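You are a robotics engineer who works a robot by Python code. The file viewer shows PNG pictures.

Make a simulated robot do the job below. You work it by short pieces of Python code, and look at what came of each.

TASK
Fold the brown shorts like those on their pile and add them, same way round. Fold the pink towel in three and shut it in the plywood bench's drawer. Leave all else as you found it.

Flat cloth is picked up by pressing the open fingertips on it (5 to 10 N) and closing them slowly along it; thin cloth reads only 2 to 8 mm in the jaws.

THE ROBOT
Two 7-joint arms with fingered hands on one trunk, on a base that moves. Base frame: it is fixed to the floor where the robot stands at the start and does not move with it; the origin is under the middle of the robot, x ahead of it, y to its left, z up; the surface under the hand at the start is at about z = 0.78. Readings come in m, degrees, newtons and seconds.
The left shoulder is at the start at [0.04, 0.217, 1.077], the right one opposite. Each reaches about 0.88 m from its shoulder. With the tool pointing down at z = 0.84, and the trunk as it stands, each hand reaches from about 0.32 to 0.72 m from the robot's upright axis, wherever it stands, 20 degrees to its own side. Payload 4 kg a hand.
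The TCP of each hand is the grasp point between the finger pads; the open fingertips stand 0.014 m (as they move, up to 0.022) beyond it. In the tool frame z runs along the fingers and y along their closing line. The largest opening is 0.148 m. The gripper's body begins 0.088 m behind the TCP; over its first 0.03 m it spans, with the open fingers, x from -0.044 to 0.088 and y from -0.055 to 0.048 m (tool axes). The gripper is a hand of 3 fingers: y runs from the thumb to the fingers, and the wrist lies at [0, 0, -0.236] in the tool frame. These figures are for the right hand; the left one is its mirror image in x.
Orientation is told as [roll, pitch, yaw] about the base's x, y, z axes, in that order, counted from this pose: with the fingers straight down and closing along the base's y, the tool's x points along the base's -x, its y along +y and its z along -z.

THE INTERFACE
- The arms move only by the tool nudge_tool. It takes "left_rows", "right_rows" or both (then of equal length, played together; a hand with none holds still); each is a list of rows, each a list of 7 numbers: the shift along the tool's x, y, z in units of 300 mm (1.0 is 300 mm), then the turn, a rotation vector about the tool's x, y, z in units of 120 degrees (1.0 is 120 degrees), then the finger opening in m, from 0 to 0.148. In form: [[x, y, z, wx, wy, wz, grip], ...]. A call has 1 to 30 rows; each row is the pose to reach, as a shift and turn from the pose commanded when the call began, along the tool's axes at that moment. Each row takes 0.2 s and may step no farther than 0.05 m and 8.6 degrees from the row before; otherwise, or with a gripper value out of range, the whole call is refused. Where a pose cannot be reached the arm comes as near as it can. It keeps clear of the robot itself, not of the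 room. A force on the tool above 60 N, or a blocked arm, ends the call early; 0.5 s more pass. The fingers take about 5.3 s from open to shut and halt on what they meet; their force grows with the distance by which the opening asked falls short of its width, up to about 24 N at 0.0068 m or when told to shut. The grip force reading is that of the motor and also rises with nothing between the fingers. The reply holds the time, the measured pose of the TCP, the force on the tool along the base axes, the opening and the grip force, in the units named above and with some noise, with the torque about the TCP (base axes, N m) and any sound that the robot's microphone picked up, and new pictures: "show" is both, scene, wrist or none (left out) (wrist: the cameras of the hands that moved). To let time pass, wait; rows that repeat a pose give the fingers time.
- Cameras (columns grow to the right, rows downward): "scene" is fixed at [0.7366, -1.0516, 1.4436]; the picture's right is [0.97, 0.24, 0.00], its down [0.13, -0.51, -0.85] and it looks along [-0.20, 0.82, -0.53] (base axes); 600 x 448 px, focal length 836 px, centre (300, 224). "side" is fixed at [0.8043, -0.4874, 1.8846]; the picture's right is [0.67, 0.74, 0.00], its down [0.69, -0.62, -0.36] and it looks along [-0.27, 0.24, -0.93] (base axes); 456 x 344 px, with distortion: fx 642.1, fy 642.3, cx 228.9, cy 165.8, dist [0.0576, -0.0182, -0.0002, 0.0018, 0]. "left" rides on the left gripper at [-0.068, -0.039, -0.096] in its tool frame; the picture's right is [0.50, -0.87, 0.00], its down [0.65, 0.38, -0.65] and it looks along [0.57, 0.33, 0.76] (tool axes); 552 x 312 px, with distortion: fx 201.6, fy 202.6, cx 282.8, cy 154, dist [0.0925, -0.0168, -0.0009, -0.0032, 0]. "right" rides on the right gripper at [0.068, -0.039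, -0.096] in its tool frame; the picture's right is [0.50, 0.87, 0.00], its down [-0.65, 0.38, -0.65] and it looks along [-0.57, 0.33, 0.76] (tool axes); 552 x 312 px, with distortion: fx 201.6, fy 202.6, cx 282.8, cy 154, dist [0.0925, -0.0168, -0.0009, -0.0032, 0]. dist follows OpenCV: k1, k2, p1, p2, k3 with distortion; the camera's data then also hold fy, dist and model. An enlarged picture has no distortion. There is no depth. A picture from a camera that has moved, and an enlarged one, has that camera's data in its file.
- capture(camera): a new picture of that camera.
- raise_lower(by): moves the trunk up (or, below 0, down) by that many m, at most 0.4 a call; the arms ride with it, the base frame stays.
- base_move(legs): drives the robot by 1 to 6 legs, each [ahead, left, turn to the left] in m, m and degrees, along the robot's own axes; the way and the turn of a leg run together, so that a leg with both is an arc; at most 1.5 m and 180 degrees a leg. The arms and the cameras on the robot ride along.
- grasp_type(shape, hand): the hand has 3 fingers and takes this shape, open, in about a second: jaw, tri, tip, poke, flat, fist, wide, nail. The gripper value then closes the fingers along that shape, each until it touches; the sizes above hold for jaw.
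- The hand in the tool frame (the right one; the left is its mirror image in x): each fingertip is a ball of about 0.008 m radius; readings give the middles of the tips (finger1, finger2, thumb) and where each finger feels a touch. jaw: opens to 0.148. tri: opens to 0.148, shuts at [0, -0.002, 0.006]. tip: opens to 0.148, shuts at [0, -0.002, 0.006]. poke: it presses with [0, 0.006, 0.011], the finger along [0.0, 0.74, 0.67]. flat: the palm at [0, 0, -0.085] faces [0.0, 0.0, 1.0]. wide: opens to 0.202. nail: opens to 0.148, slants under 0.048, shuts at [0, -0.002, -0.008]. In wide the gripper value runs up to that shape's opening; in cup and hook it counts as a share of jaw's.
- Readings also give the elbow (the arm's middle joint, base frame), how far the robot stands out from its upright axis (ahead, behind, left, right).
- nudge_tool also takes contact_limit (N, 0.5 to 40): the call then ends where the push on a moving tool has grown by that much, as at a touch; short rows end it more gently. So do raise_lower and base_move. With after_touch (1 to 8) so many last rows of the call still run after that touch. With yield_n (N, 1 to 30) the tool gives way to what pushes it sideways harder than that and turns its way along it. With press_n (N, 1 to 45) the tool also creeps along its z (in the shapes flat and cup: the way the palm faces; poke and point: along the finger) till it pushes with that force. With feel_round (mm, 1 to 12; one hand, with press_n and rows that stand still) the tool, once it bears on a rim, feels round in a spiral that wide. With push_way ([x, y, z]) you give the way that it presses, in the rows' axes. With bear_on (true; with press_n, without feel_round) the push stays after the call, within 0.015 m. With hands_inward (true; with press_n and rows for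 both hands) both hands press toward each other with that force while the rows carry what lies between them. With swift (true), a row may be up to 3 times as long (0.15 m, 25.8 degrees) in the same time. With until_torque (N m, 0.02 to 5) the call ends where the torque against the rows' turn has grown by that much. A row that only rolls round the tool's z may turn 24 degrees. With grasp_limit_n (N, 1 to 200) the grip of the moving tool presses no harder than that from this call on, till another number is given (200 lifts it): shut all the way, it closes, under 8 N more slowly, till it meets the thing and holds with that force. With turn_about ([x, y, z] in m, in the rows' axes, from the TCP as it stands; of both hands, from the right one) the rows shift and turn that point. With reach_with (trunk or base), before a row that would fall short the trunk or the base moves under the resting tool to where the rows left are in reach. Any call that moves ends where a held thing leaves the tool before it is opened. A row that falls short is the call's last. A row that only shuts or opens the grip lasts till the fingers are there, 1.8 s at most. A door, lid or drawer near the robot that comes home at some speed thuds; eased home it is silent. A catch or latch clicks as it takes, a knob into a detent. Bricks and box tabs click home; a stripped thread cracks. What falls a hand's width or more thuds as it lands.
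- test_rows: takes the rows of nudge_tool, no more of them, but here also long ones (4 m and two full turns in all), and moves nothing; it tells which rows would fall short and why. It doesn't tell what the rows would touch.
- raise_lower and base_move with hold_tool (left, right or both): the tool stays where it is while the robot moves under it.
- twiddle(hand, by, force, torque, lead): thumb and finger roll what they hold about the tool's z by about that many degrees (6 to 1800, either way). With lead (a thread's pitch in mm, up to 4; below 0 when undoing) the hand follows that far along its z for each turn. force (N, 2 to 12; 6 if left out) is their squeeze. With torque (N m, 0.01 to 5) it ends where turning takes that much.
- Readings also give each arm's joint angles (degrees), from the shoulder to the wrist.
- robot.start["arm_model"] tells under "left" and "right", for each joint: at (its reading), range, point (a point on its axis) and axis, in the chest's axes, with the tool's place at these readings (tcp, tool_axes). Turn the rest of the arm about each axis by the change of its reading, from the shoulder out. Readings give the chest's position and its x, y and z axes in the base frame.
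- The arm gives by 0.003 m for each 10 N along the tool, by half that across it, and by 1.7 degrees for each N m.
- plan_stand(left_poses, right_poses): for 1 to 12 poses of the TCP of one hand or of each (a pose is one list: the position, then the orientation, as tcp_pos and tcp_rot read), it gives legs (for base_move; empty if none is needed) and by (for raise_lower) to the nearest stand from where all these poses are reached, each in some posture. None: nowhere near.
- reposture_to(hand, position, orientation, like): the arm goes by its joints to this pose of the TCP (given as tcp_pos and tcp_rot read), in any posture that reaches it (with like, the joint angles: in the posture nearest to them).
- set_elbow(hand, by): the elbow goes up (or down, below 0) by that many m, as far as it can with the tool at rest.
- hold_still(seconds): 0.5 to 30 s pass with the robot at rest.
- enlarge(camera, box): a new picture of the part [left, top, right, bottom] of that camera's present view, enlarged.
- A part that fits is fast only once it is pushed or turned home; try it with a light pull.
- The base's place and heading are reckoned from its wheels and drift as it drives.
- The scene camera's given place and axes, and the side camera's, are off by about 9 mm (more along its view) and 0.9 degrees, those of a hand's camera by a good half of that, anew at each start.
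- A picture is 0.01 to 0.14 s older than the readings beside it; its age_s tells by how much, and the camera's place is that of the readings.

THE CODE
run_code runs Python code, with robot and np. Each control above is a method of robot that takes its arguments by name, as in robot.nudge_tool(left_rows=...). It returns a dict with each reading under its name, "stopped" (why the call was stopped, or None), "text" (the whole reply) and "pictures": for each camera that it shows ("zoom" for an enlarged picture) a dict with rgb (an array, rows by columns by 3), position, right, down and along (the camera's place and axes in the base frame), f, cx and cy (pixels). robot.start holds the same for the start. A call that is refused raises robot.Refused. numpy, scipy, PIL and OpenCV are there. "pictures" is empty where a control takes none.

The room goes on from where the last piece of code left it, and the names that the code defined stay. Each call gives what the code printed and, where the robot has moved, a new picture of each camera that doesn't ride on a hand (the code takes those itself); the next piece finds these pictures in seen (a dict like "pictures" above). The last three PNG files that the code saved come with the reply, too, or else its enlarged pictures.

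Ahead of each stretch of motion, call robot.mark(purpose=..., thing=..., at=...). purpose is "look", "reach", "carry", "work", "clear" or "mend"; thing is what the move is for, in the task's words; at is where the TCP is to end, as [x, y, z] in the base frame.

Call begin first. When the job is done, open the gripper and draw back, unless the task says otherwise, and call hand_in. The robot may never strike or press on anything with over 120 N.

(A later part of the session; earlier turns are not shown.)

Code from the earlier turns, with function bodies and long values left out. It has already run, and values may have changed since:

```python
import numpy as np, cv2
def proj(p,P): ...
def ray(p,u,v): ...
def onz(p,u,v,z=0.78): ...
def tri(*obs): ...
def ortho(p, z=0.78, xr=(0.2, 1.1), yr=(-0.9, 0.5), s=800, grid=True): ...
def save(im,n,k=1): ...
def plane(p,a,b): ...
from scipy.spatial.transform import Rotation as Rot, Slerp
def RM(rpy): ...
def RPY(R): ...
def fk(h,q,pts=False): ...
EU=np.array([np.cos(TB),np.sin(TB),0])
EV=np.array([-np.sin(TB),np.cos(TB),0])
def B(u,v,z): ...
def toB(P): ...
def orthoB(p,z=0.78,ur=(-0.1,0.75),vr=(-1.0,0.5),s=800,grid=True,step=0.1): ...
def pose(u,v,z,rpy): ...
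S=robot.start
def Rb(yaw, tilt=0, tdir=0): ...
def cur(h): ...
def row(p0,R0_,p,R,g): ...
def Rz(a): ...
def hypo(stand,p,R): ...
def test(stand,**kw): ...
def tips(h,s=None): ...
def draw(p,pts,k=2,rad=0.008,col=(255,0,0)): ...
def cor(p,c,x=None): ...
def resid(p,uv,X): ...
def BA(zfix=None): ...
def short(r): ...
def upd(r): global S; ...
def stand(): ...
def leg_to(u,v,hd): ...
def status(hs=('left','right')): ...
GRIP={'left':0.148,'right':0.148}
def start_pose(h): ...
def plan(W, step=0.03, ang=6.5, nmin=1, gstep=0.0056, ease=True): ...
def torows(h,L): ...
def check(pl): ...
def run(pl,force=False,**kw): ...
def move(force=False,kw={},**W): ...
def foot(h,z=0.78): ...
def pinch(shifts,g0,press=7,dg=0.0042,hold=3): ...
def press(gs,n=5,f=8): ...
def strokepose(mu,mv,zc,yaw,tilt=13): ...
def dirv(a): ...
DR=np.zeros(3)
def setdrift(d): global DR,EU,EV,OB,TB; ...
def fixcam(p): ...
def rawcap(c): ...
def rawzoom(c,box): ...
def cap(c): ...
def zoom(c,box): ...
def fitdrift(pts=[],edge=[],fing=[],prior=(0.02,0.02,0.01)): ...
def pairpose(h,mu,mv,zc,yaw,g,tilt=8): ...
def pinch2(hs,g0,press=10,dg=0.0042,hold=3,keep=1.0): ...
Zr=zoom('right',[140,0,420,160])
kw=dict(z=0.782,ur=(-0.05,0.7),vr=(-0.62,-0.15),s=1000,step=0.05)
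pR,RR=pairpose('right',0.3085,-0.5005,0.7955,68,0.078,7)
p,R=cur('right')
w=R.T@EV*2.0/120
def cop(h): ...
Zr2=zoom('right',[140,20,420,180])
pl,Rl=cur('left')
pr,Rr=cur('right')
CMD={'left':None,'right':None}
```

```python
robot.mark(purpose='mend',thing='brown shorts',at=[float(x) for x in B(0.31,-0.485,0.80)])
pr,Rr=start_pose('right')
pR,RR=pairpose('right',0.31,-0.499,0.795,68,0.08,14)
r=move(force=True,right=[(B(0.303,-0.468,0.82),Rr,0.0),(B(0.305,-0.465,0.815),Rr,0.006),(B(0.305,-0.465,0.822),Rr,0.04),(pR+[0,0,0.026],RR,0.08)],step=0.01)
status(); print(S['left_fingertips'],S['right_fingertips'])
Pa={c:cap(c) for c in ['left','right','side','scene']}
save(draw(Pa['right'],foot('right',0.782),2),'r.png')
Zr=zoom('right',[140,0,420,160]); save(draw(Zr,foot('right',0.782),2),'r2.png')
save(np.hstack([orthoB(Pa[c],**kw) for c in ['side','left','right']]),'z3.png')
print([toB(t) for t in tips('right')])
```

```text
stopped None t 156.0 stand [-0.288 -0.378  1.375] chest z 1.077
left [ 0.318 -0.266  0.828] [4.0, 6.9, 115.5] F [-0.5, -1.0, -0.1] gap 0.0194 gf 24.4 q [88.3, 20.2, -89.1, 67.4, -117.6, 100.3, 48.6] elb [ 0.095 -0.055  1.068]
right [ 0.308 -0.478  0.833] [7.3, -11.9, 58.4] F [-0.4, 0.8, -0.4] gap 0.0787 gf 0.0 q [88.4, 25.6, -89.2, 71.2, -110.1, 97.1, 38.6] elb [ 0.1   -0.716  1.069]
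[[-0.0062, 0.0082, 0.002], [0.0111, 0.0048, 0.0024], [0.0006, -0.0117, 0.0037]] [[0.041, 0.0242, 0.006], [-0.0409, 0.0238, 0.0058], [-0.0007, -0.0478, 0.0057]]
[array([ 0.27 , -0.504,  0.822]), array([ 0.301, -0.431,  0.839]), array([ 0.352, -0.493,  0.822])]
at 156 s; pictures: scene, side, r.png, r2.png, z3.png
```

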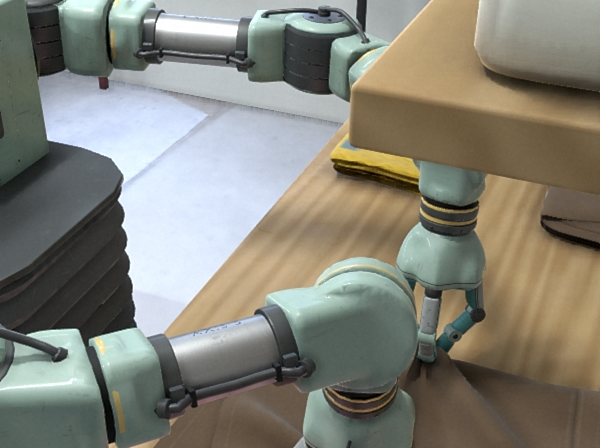

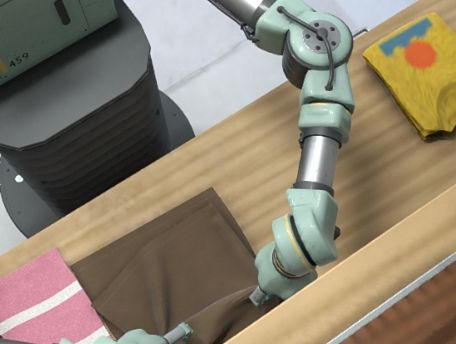

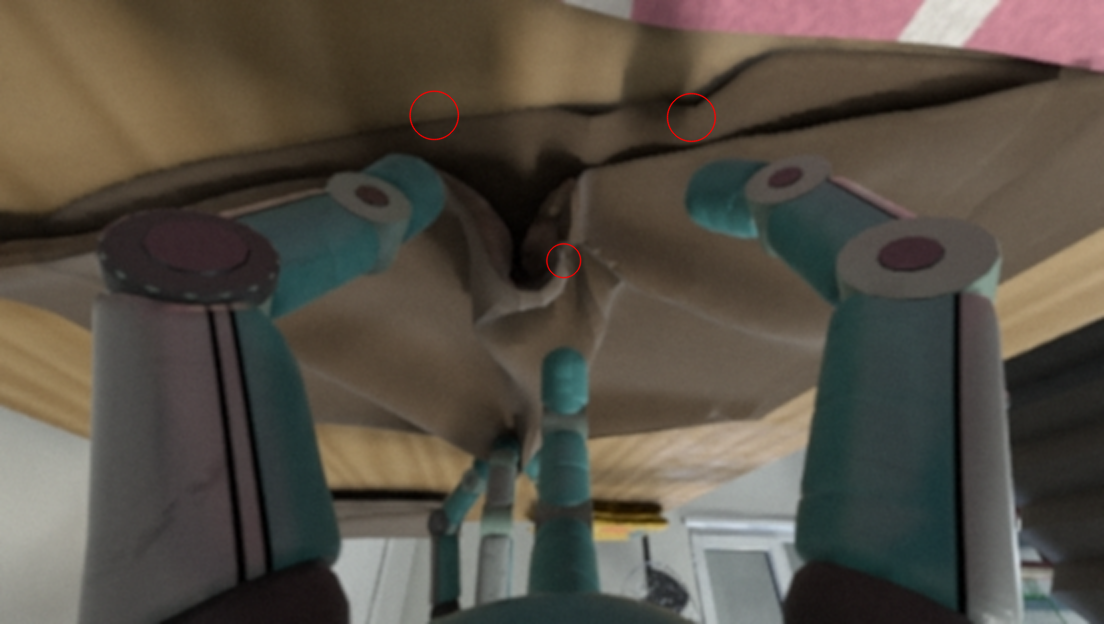

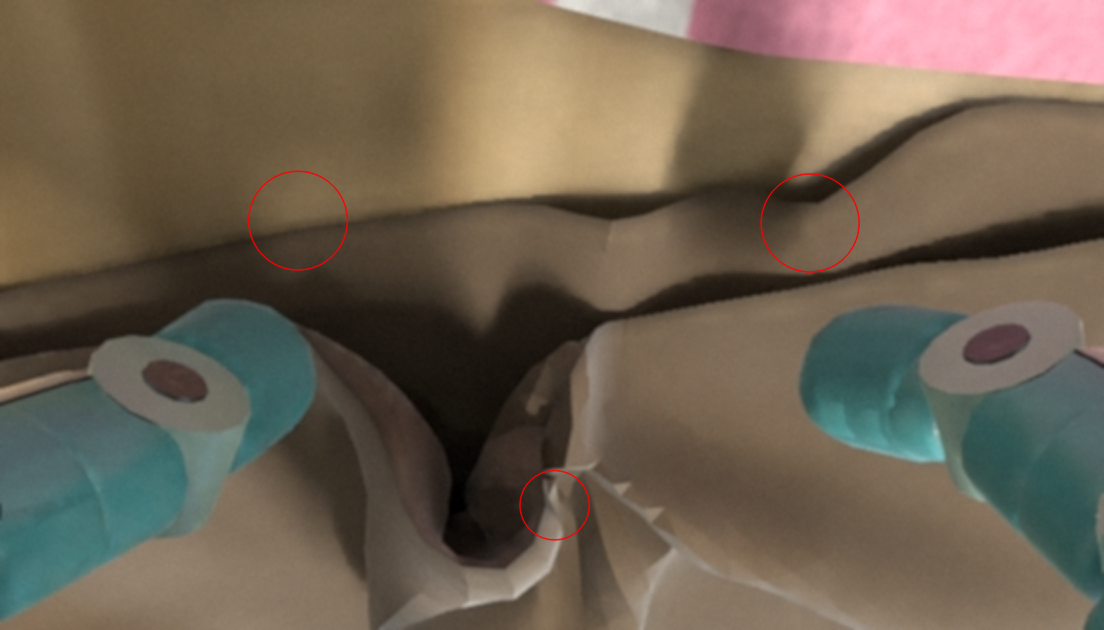

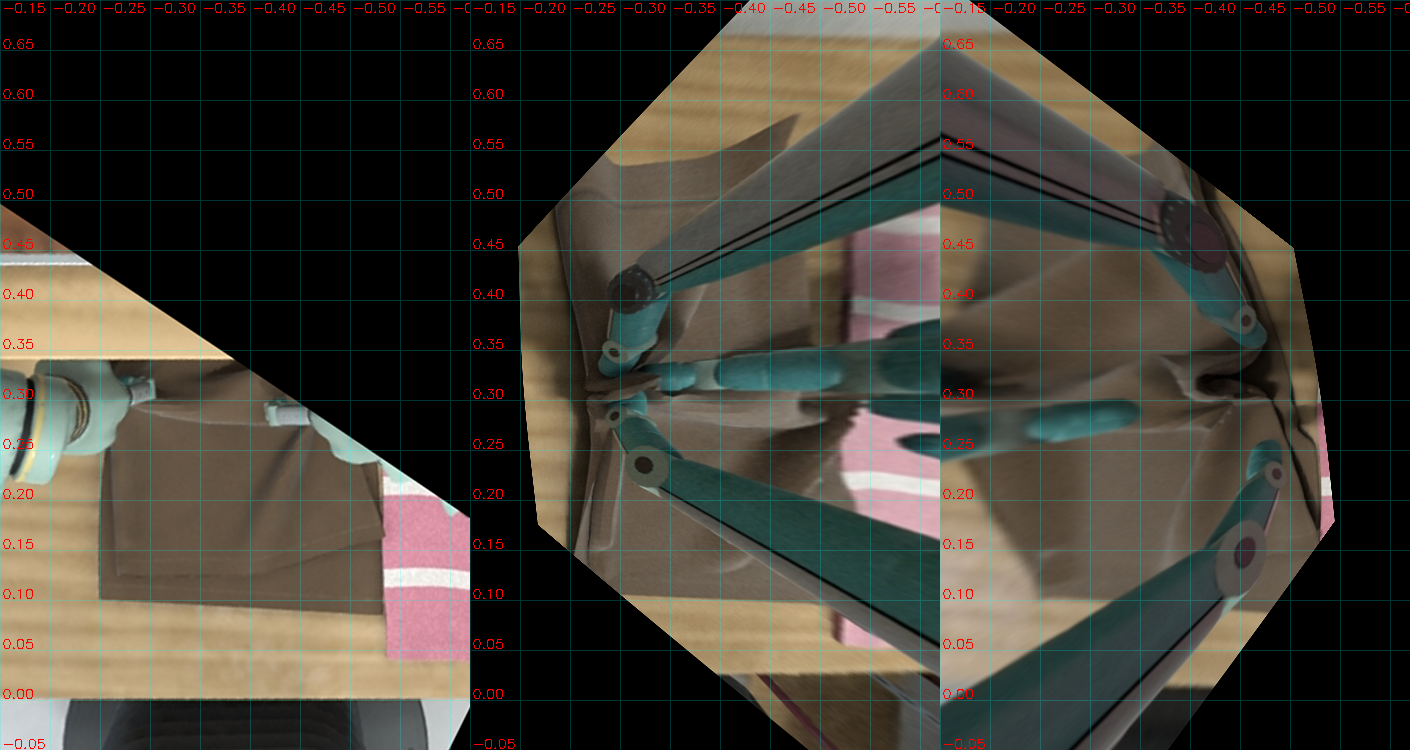

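```python
print([toB(onz(Zr,u/2,v/2,0.782)) for u,v in [(300,228),(400,215),(310,325),(815,200),(900,140),(820,283),(950,260)]])
pR,RR=pairpose('right',0.3025,-0.4965,0.7935,75,0.085,14)
r=move(right=[(pR+0.004*dirv(-75)+[0,0,0.006],RR,0.085),(pR+0.002*dirv(-75)+[0,0,0.001],RR,0.085),(pR,RR,0.085)],step=0.008)
press({'right':0.085},n=6,f=9); status(['right'])
print([toB(t) for t in tips('right')],S['right_moment'],cop('right'))
Zr2=zoom('right',[140,20,420,180]); save(Zr2['rgb'],'r0.png',2)
```

```text
[array([ 0.352, -0.492,  0.782]), array([ 0.336, -0.496,  0.782]), array([ 0.352, -0.473,  0.782]), array([ 0.27 , -0.508,  0.782]), array([ 0.261, -0.519,  0.782]), array([ 0.263, -0.494,  0.782]), array([ 0.243, -0.501,  0.782])]
stopped None t 159.2 stand [-0.288 -0.378  1.375] chest z 1.077
right [ 0.297 -0.473  0.801] [7.0, -11.8, 65.3] F [-0.5, -1.6, 9.7] gap 0.0844 gf 0.0 q [85.6, 25.1, -90.3, 71.8, -110.2, 94.8, 33.3] elb [ 0.099 -0.714  1.051]
[array([ 0.261, -0.507,  0.789]), array([ 0.284, -0.425,  0.807]), array([ 0.345, -0.484,  0.789])] [-0.38, -0.06, 0.0] [ 0.012 -0.038]
at 159 s; pictures: scene, side, r0.png
```

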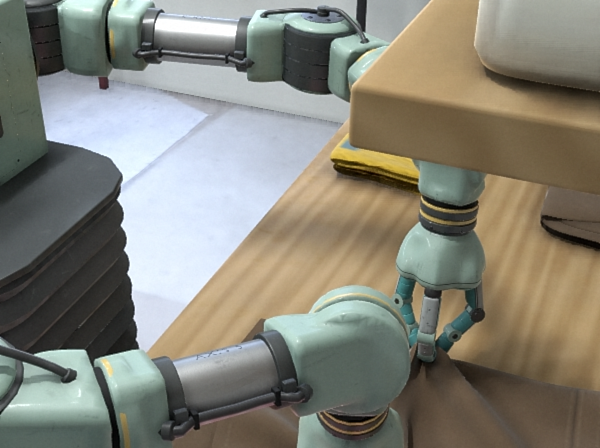

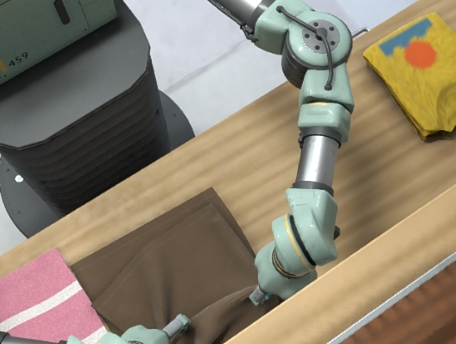

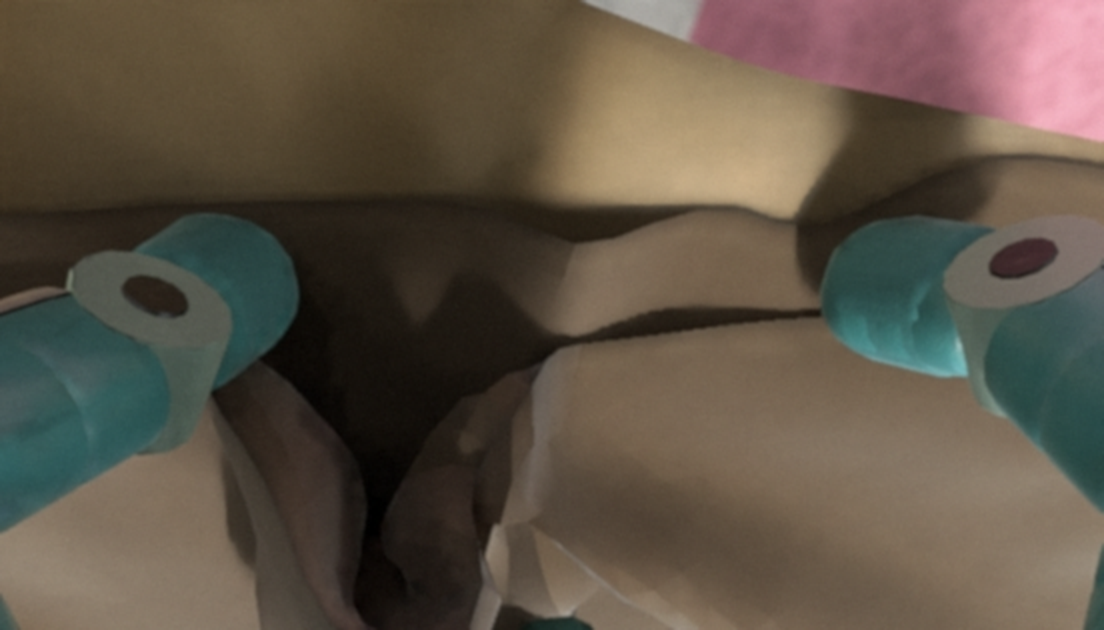

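```python
def close_part(h,g0,g1,inward,press=9,hold=0,dg=0.0042):
    p,R=cur(h); n=int(round((g0-g1)/dg)); sx=-1 if h=='left' else 1
    d=(np.array([sx*0.433,-0.25,0])*((g0-g1)/2)+R.T@inward)/0.3
    rows=[[float(x) for x in d*k/n]+[0,0,0,float(g0+(g1-g0)*k/n)] for k in range(1,n+1)]
    r=upd(robot.nudge_tool(**{h+'_rows':rows+[rows[-1]]*hold},press_n=press)); CMD[h]=None; GRIP[h]=g1; return r
r=close_part('right',0.085,0.043,0.003*dirv(105),press=9.5)
status(['right']); print([toB(t) for t in tips('right')],cop('right'))
save(zoom('right',[140,20,420,180])['rgb'],'r0.png',2)
```

```text
stopped None t 165.5 stand [-0.288 -0.378  1.375] chest z 1.077
right [ 0.298 -0.477  0.795] [7.1, -12.3, 65.4] F [-0.7, 2.0, 8.5] gap 0.031 gf 1.7 q [84.9, 25.7, -90.1, 71.6, -110.0, 94.0, 32.6] elb [ 0.098 -0.717  1.047]
[array([ 0.287, -0.487,  0.79 ]), array([ 0.293, -0.457,  0.797]), array([ 0.316, -0.481,  0.79 ])] [ 0.03  -0.016]
at 166 s; pictures: scene, side, r0.png
```

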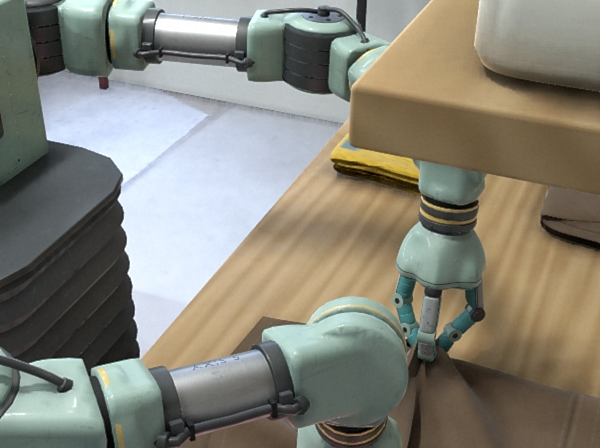

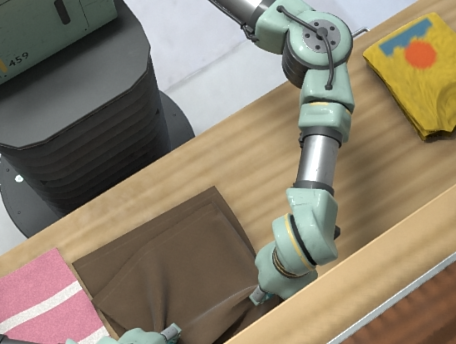

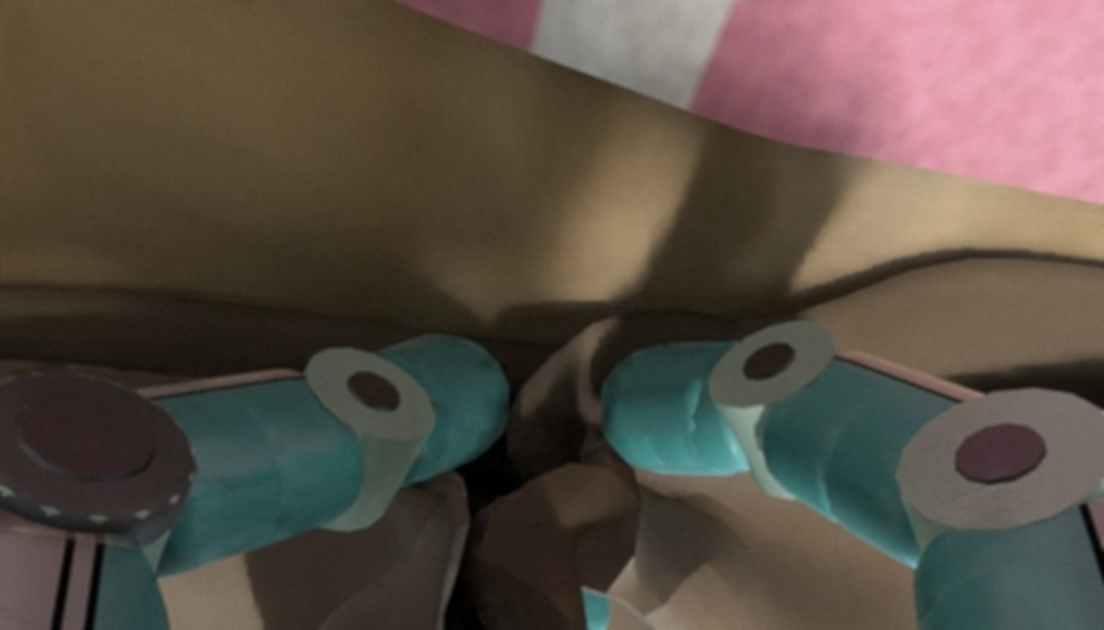

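```python
r=close_part('right',0.036,0.0,0.006*dirv(105),press=9,hold=3,dg=0.006)
status(['right']); print(S['right_fingertips'])
save(zoom('right',[140,20,420,180])['rgb'],'r0.png',2)
robot.mark(purpose='work',thing='brown shorts',at=[float(x) for x in B(0.315,-0.27,1.05)])
pl,Rl=start_pose('left'); pr,Rr=cur('right')
r=move(force=True,left=[(pl+[0,0,0.002],Rl,0),(B(0.316,-0.268,0.85),Rl,0)],right=[(pr+0.002*EV+[0,0,0.012],Rr,0),(B(0.31,-0.476,0.85),Rr,0)],step=0.008)
status(); print(S['left_fingertips'],S['right_fingertips'])
save(zoom('right',[110,0,450,190])['rgb'],'r.png',2); save(cap('left')['rgb'],'l.png',2)
```

```text
stopped None t 168.3 stand [-0.288 -0.378  1.375] chest z 1.077
right [ 0.298 -0.478  0.794] [7.0, -12.4, 65.8] F [-1.2, 3.5, 10.5] gap 0.0199 gf 23.8 q [84.7, 25.8, -90.1, 71.5, -109.9, 93.8, 32.0] elb [ 0.098 -0.717  1.046]
[[0.0073, 0.0056, 0.0017], [-0.0119, 0.005, 0.0019], [0.0, -0.0093, 0.0015]]
stopped None t 171.5 stand [-0.288 -0.378  1.375] chest z 1.077
left [ 0.317 -0.268  0.85 ] [4.0, 6.9, 115.5] F [0.5, -0.3, -0.4] gap 0.0192 gf 23.8 q [90.6, 20.1, -89.1, 67.9, -116.9, 102.3, 48.4] elb [ 0.095 -0.055  1.082]
right [ 0.311 -0.479  0.845] [7.0, -11.9, 65.6] F [-1.2, 1.4, -0.7] gap 0.0177 gf 24.1 q [90.4, 24.3, -90.7, 68.0, -108.1, 99.2, 28.6] elb [ 0.102 -0.708  1.08 ]
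[[-0.0062, 0.0082, 0.002], [0.0116, 0.0049, 0.0016], [0.0002, -0.0129, 0.0034]] [[0.0073, 0.0056, 0.0017], [-0.0113, 0.0036, 0.0027], [0.0001, -0.0092, 0.0032]]
at 172 s; pictures: scene, side, r0.png, r.png, l.png
```

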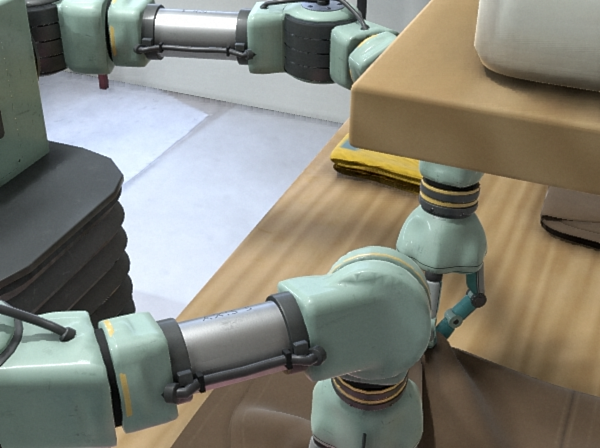

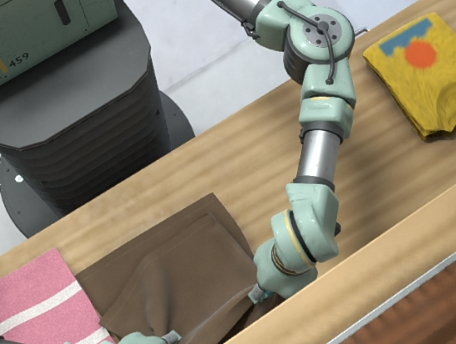

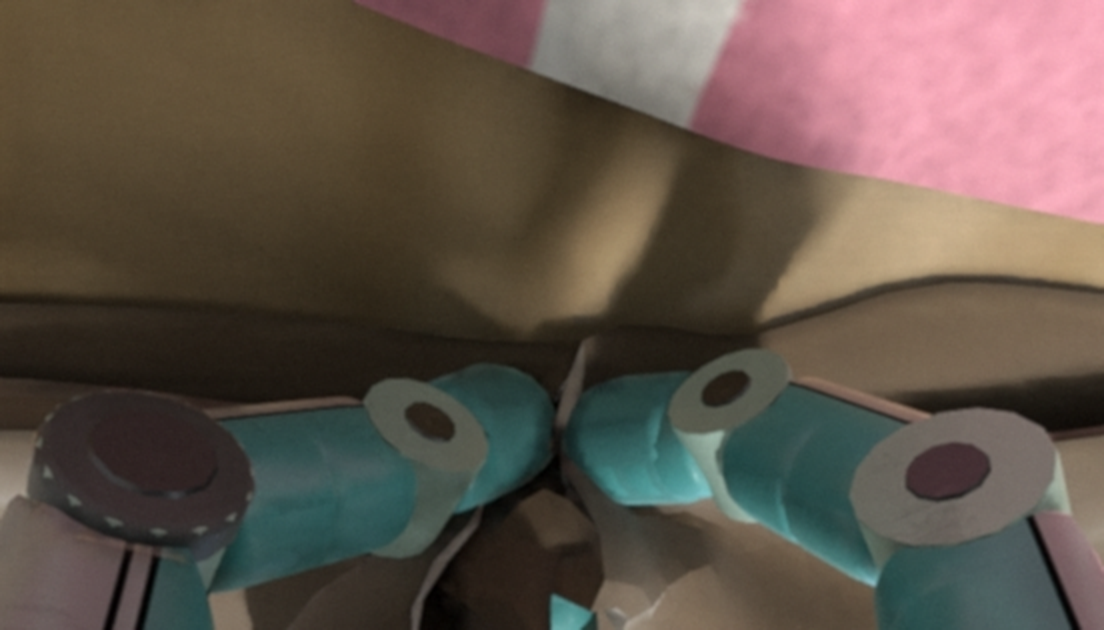

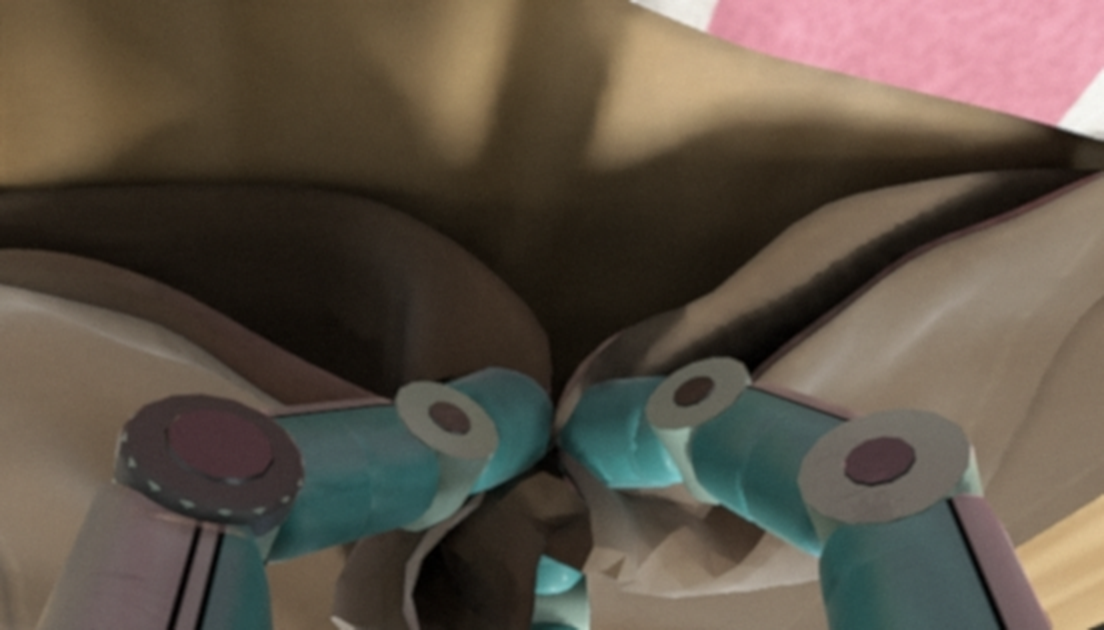

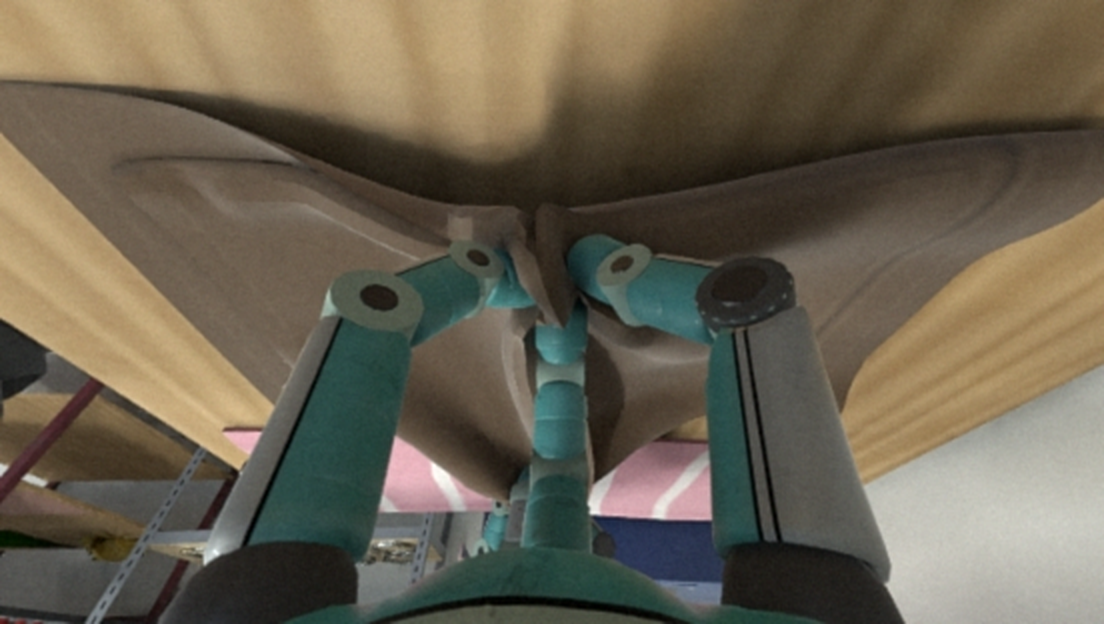

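```python
def fwd(R,a): return Rot.from_rotvec(-EV*np.radians(a)).as_matrix()@R
RL0=Rb(122,7,-88); RR0=Rb(66,10,96)
print(fwd(RL0,45)[:,2]@EU)
r=move(left=[(B(0.318,-0.266,0.93),fwd(RL0,8),0),(B(0.33,-0.265,1.01),fwd(RL0,25),0),(B(0.36,-0.265,1.075),fwd(RL0,48),0)],right=[(B(0.318,-0.480,0.93),fwd(RR0,8),0),(B(0.33,-0.480,1.01),fwd(RR0,25),0),(B(0.36,-0.480,1.075),fwd(RR0,48),0)],step=0.016,ang=3.5)
status(); print(S['left_fingertips'],S['right_fingertips'])
Pb={c:cap(c) for c in ['left','right','side','scene']}
save(Pb['right']['rgb'],'r.png',2); save(Pb['left']['rgb'],'l.png',2)
```

```text
0.7048435660007142
stopped None t 175.9 stand [-0.288 -0.378  1.375] chest z 1.077
left [ 0.361 -0.266  1.075] [-41.4, 27.5, 99.5] F [1.2, -0.9, 0.7] gap 0.0186 gf 24.0 q [105.9, 30.2, -84.1, 98.2, -142.8, 90.8, 71.7] elb [0.057 0.005 1.171]
right [ 0.36  -0.481  1.075] [-42.5, -23.9, 71.2] F [2.5, 2.6, -1.0] gap 0.016 gf 23.7 q [107.4, 34.1, -85.8, 100.1, -138.6, 87.6, 65.3] elb [ 0.062 -0.766  1.175]
[[-0.0053, 0.0079, 0.0017], [0.0114, 0.0042, 0.0023], [-0.0003, -0.0135, 0.0029]] [[0.0066, 0.0043, 0.0021], [-0.011, 0.003, 0.0031], [-0.0003, -0.01, 0.003]]
at 178 s; pictures: scene, side, r.png, l.png
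```

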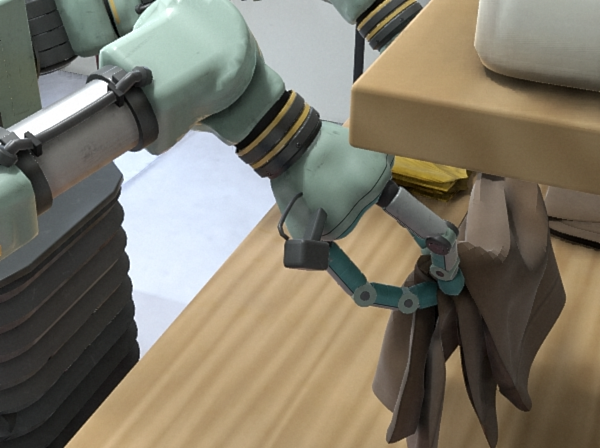

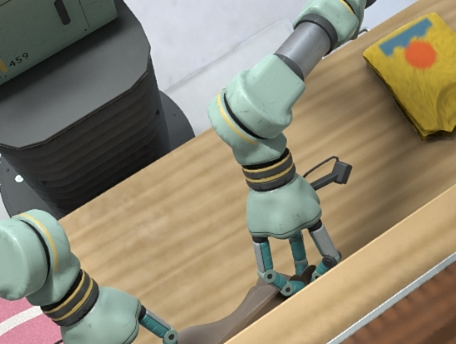

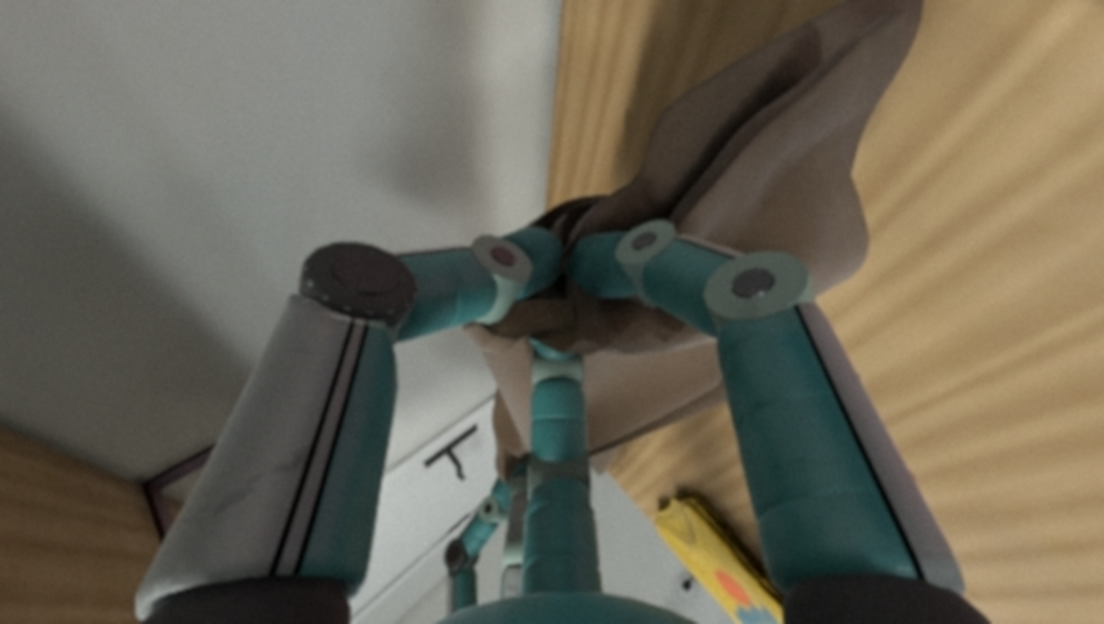

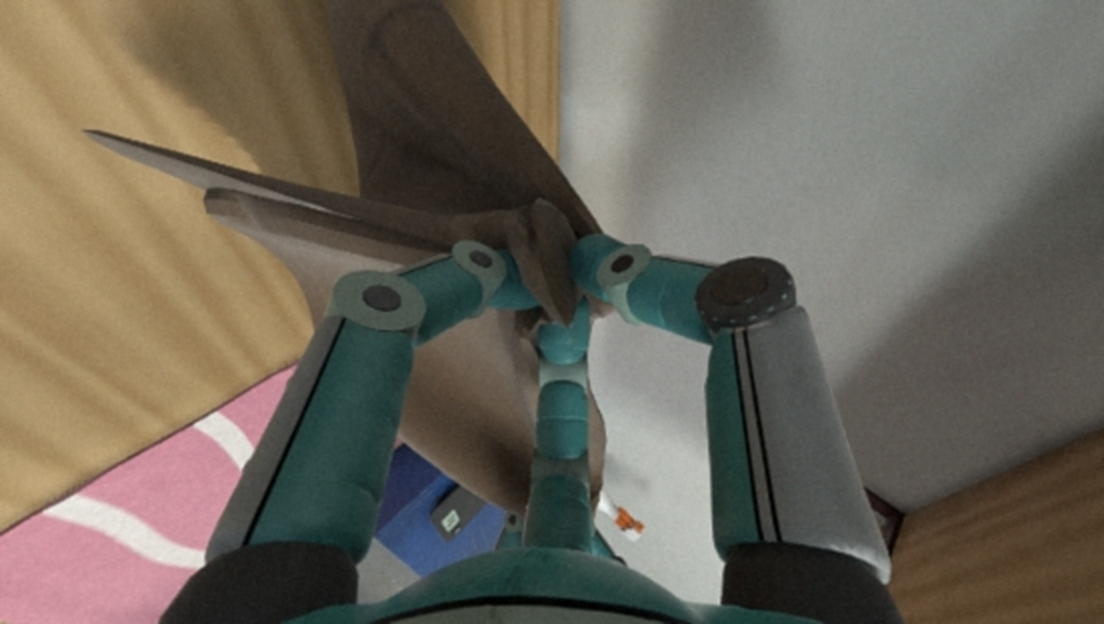

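```python
import time; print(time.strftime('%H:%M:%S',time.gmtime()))
def onv(p,u,v,vv):
    o,d=ray(p,u,v); t=(vv-toB(o)[1])/(d@EV); return toB(o+t*d)
sc=Pb['scene']
print('hem outer',onv(sc,390,442,-0.53),onv(sc,415,452,-0.53),'waist outer',onv(sc,495,447,-0.43),onv(sc,528,410,-0.43),'bulge',onv(sc,566,298,-0.35),'hem inner',onv(sc,372,388,-0.28))
print('left cam hem inner',onv(Pb['left'],83/2,130/2,-0.27),onv(Pb['left'],205/2,200/2,-0.28))
robot.mark(purpose='carry',thing='brown shorts',at=[float(x) for x in B(0.42,0.343,0.835)])
L=leg_to(-0.285,0.228,0); print(L)
r=upd(robot.base_move(legs=[L])); CMD={'left':None,'right':None}
status(); print(S['left_fingertips'],S['right_fingertips'])
Pb={c:cap(c) for c in ['left','right','side','scene']}
save(Pb['right']['rgb'],'r.png',2); save(Pb['left']['rgb'],'l.png',2)
kw=dict(z=0.805,ur=(-0.05,0.7),vr=(-0.05,0.5),s=1000,step=0.05)
save(np.hstack([orthoB(Pb[c],**kw) for c in ['left','right']]),'z3.png')
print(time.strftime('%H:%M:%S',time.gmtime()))
```

```text
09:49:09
hem outer [ 0.348 -0.53   0.946] [ 0.368 -0.53   0.944] waist outer [ 0.419 -0.43   0.87 ] [ 0.441 -0.43   0.925] bulge [ 0.45  -0.35   0.991] hem inner [ 0.26  -0.28   0.751]
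left cam hem inner [ 0.295 -0.27   0.865] [ 0.31  -0.28   0.928]
[0.010673345762931588, 0.6058156568684129, -1.37515940204735]
stopped None t 182.2 stand [-0.282  0.226 -0.925] chest z 1.077
left [0.374 0.313 1.075] [-41.4, 27.5, 97.2] F [0.6, -1.2, 1.2] gap 0.0186 gf 23.5 q [105.9, 30.3, -84.1, 98.3, -142.8, 90.8, 71.7] elb [0.08  0.596 1.172]
right [0.364 0.098 1.075] [-42.5, -23.8, 68.9] F [1.9, 2.3, -0.4] gap 0.016 gf 23.7 q [107.4, 34.1, -85.8, 100.1, -138.6, 87.6, 65.3] elb [ 0.056 -0.175  1.175]
[[-0.0053, 0.0079, 0.0017], [0.0114, 0.0042, 0.0023], [-0.0003, -0.0135, 0.0029]] [[0.0066, 0.0043, 0.0021], [-0.011, 0.003, 0.0031], [-0.0003, -0.01, 0.003]]
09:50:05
at 185 s; pictures: scene, side, r.png, l.png, z3.png
```

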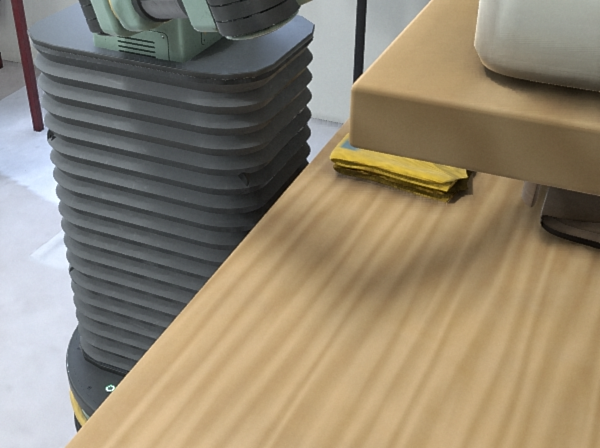

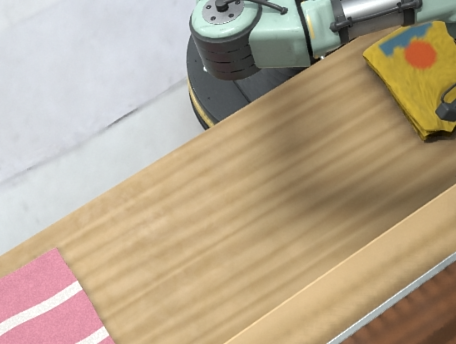

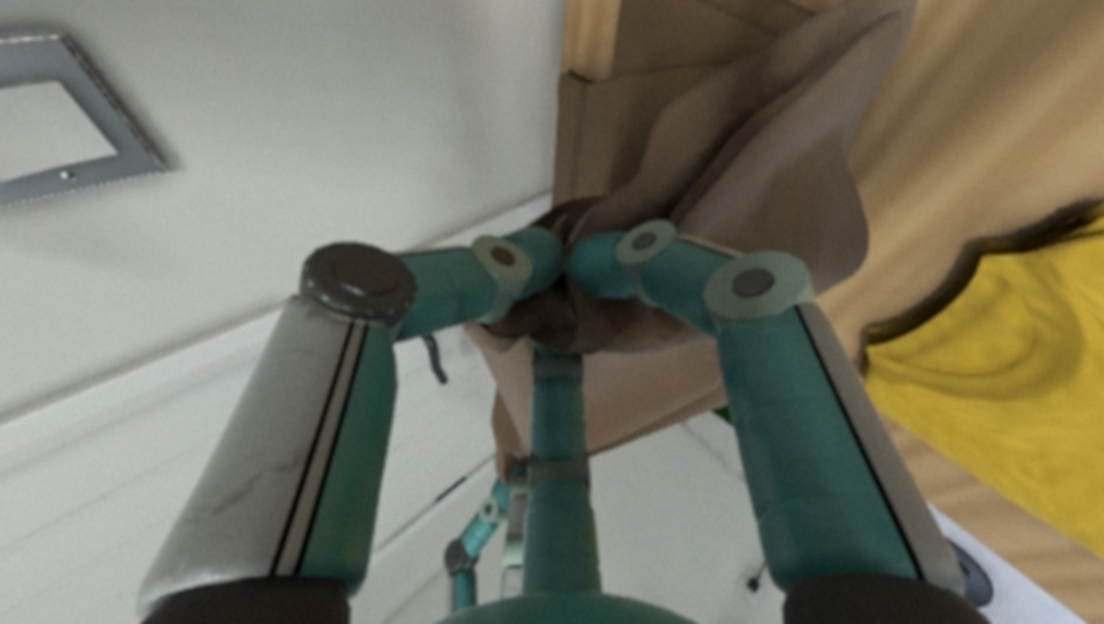

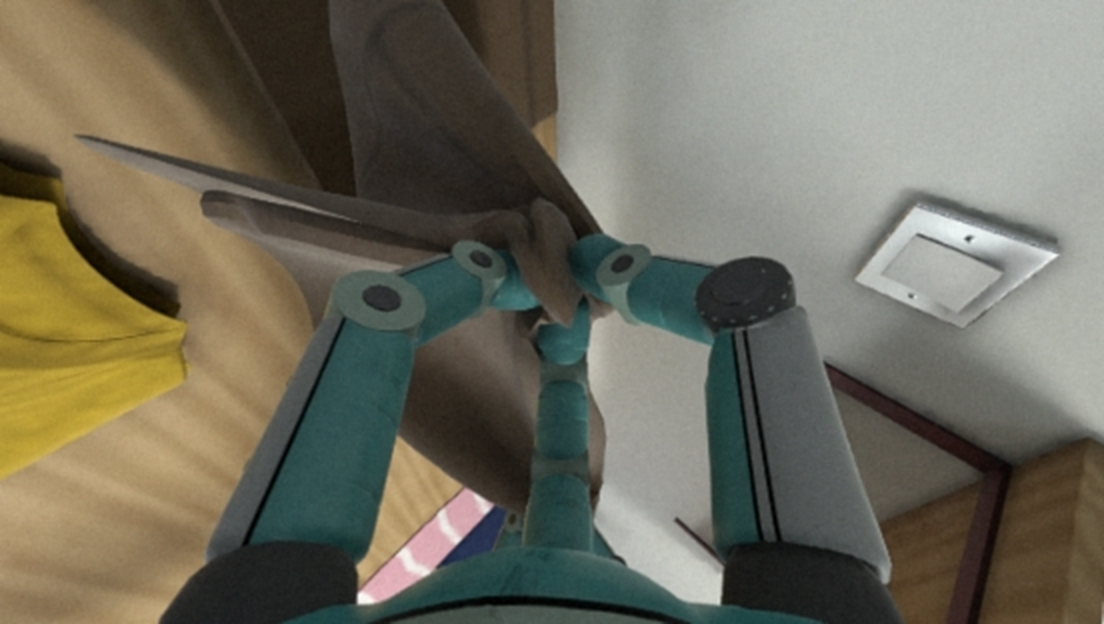

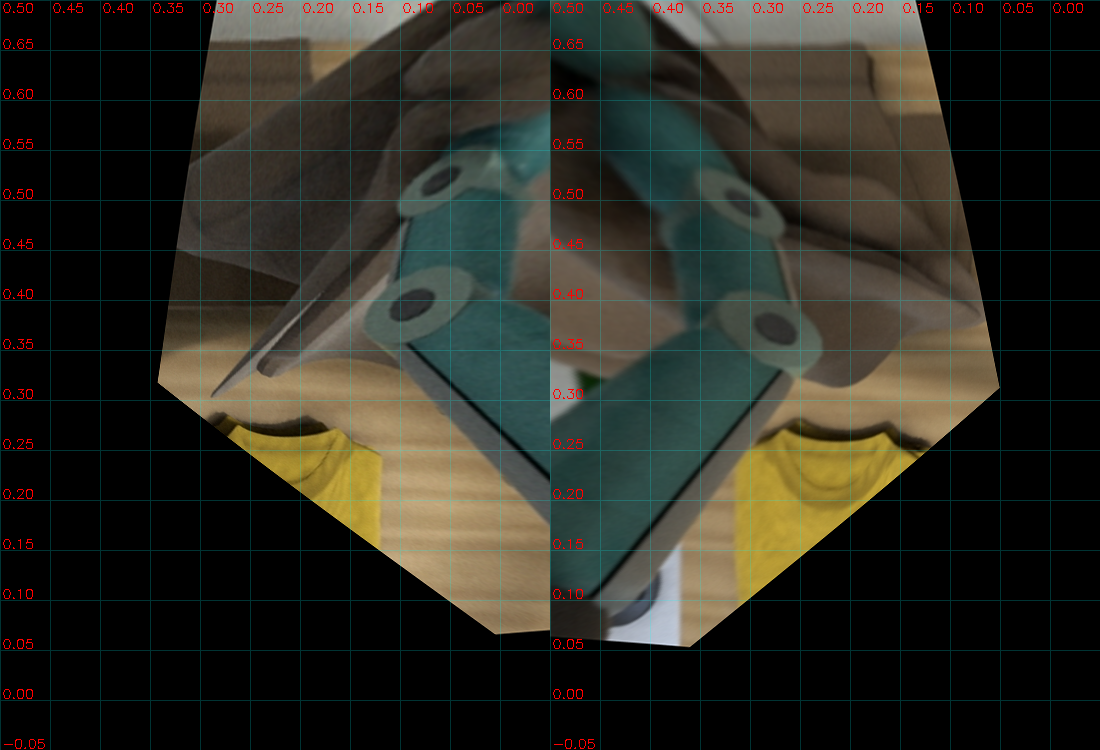

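```python
print('switch',toB(tri((Pb['left'],945/2,270/2),(Pb['right'],30/2,130/2))[0]))
setdrift(DR+np.array([0.008,0.003,0]))
RL0=Rb(122,7,-88); RR0=Rb(66,10,96)
VL,VR=0.344,0.132
def both(u,z,t,g=0): return (B(u,VL,z),fwd(RL0,t),g),(B(u,VR,z),fwd(RR0,t),g)
W=[both(0.48,1.08,68),both(0.595,1.065,85)]
r=move(left=[w[0] for w in W],right=[w[1] for w in W],step=0.018,ang=3.5)
status(); print(S['left_fingertips'],S['right_fingertips'])
Pb={c:cap(c) for c in ['left','right']}
save(Pb['right']['rgb'],'r.png',2); save(Pb['left']['rgb'],'l.png',2)
```

```text
switch [0.693 0.17  1.193]
NOT RUN left hand would fall short: row 13, 14, 15, 16 (row 13: joint 5 at its end (1 is at the shoulder); short by 0.012 m and 2.0 degrees; another posture of the arm reaches the last pose; with reach_with the robot looks for a place from which the rows are in reach)
right hand would fall short: row 15, 16 (row 15: joint 5 at its end (1 is at the shoulder); short by 0.005 m and 1.0 degrees; another posture of the arm reaches the last pose; with reach_with the robot looks for a place from which the rows are in reach)
left fingertips at the last pose, as now bent (base frame): [[1.09, 0.244, 1.056], [1.088, 0.233, 1.068], [1.096, 0.25, 1.076]]
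right fingertips at the last pose, as now bent (base frame): [[1.058, 0.031, 1.058], [1.06, 0.046, 1.067], [1.061, 0.031, 1.074]]
stopped None t 182.2 stand [-0.29   0.223 -0.925] chest z 1.077
left [0.366 0.31  1.075] [-41.4, 27.5, 97.2] F [0.6, -1.2, 1.2] gap 0.0186 gf 23.5 q [105.9, 30.3, -84.1, 98.3, -142.8, 90.8, 71.7] elb [0.072 0.593 1.172]
right [0.356 0.095 1.075] [-42.5, -23.8, 68.9] F [1.9, 2.3, -0.4] gap 0.016 gf 23.7 q [107.4, 34.1, -85.8, 100.1, -138.6, 87.6, 65.3] elb [ 0.048 -0.178  1.175]
[[-0.0053, 0.0079, 0.0017], [0.0114, 0.0042, 0.0023], [-0.0003, -0.0135, 0.0029]] [[0.0066, 0.0043, 0.0021], [-0.011, 0.003, 0.0031], [-0.0003, -0.01, 0.003]]
at 186 s; pictures: scene, side, r.png, l.png
```

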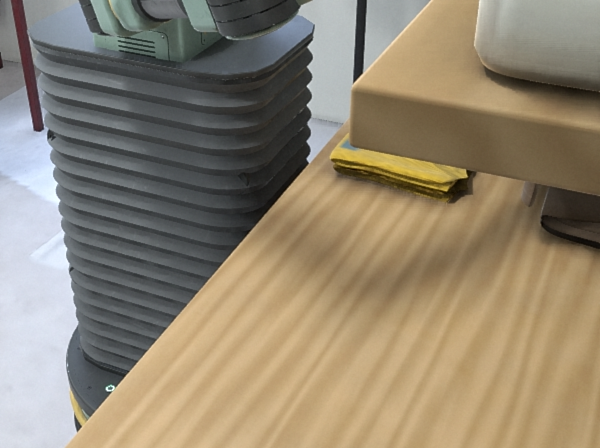

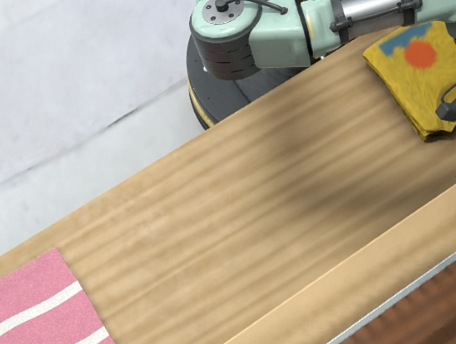

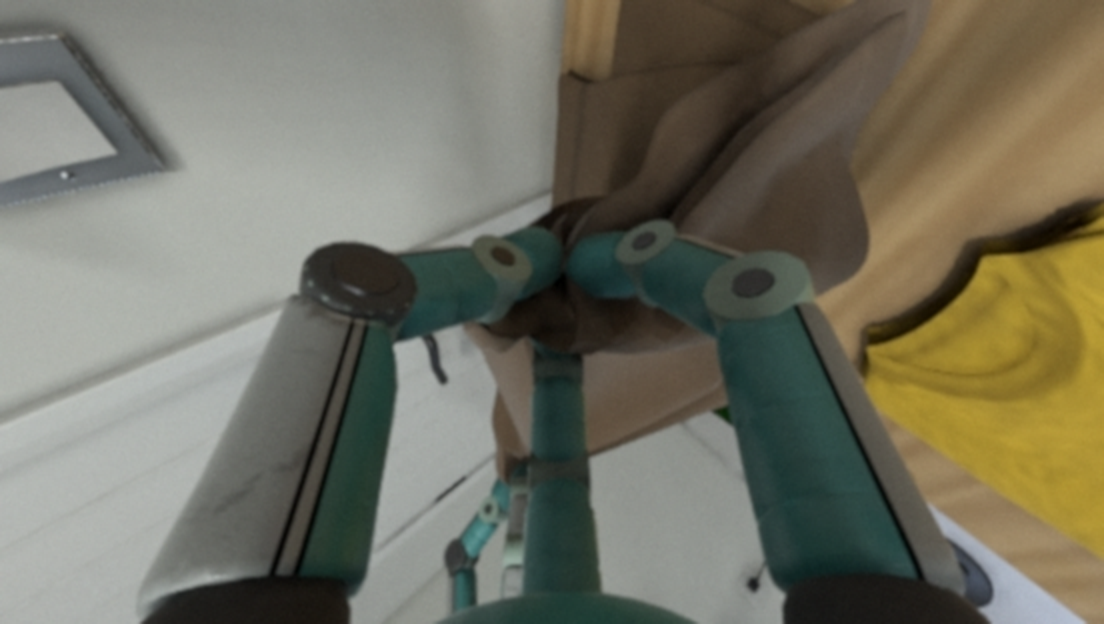

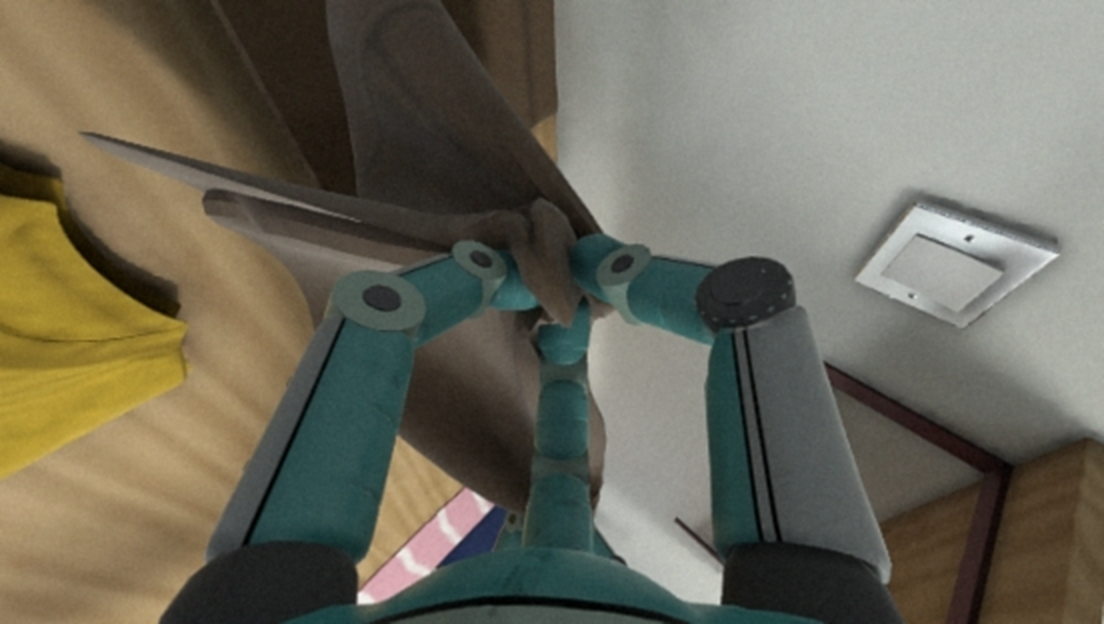

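```python
def laypath(tm,sl,sr,ut=0.595):
    out=[]
    for u,z,t,k in [(0.48,1.08,65,0.5),(ut,1.065,tm,1),(ut+0.005,1.03,tm,1),(0.565,1.005,tm-2,1),(0.52,0.975,72,0.8),(0.47,0.925,63,0.5),(0.437,0.878,55,0.2),(0.427,0.845,50,0)]:
        out.append(((B(u,VL,z),fwd(Rb(122,7+k*(sl-7),-88),t),0),(B(u,VR,z),fwd(Rb(66,10+k*(sr-10),96),t),0)))
    return out
for tm,sl,sr in [(76,7,10),(80,12,12),(82,16,14),(85,20,18)]:
    W=laypath(tm,sl,sr)
    t=check(plan(dict(left=[w[0] for w in W],right=[w[1] for w in W]),step=0.02,ang=4))
    print(tm,sl,sr,short(t))
```

```text
76 7 10 left hand would fall short: row 18, 19, 20, 21, 22, 23 (row 18: joint 5 at its end (1 is at the shoulder); short by 0.012 m and 0.0 degrees; another posture of the arm re | right hand would fall short: row 20 (row 20: joint 5 at its end (1 is at the shoulder); short by 0.021 m and 2.0 degrees; another posture of the arm reaches the last pose
80 12 12 left hand would fall short: row 17, 18, 19, 20, 21, 22, 23, 24 (row 17: joint 5 at its end (1 is at the shoulder); short by 0.023 m and 1.0 degrees; another posture of th | right hand would fall short: row 18, 19 (row 18: joint 5 at its end (1 is at the shoulder); short by 0.013 m and 1.0 degrees; another posture of the arm reaches the last 
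82 16 14 left hand would fall short: row 18, 19, 20, 21, 22, 23, 24 (row 18: joint 5 at its end (1 is at the shoulder); short by 0.015 m and 2.0 degrees; another posture of the ar | right hand would fall short: row 17, 18 (row 17: joint 5 at its end (1 is at the shoulder); short by 0.01 m and 0.0 degrees; another posture of the arm reaches the last p
85 20 18 every row is in reach
at 186 s; pictures: scene, side
```

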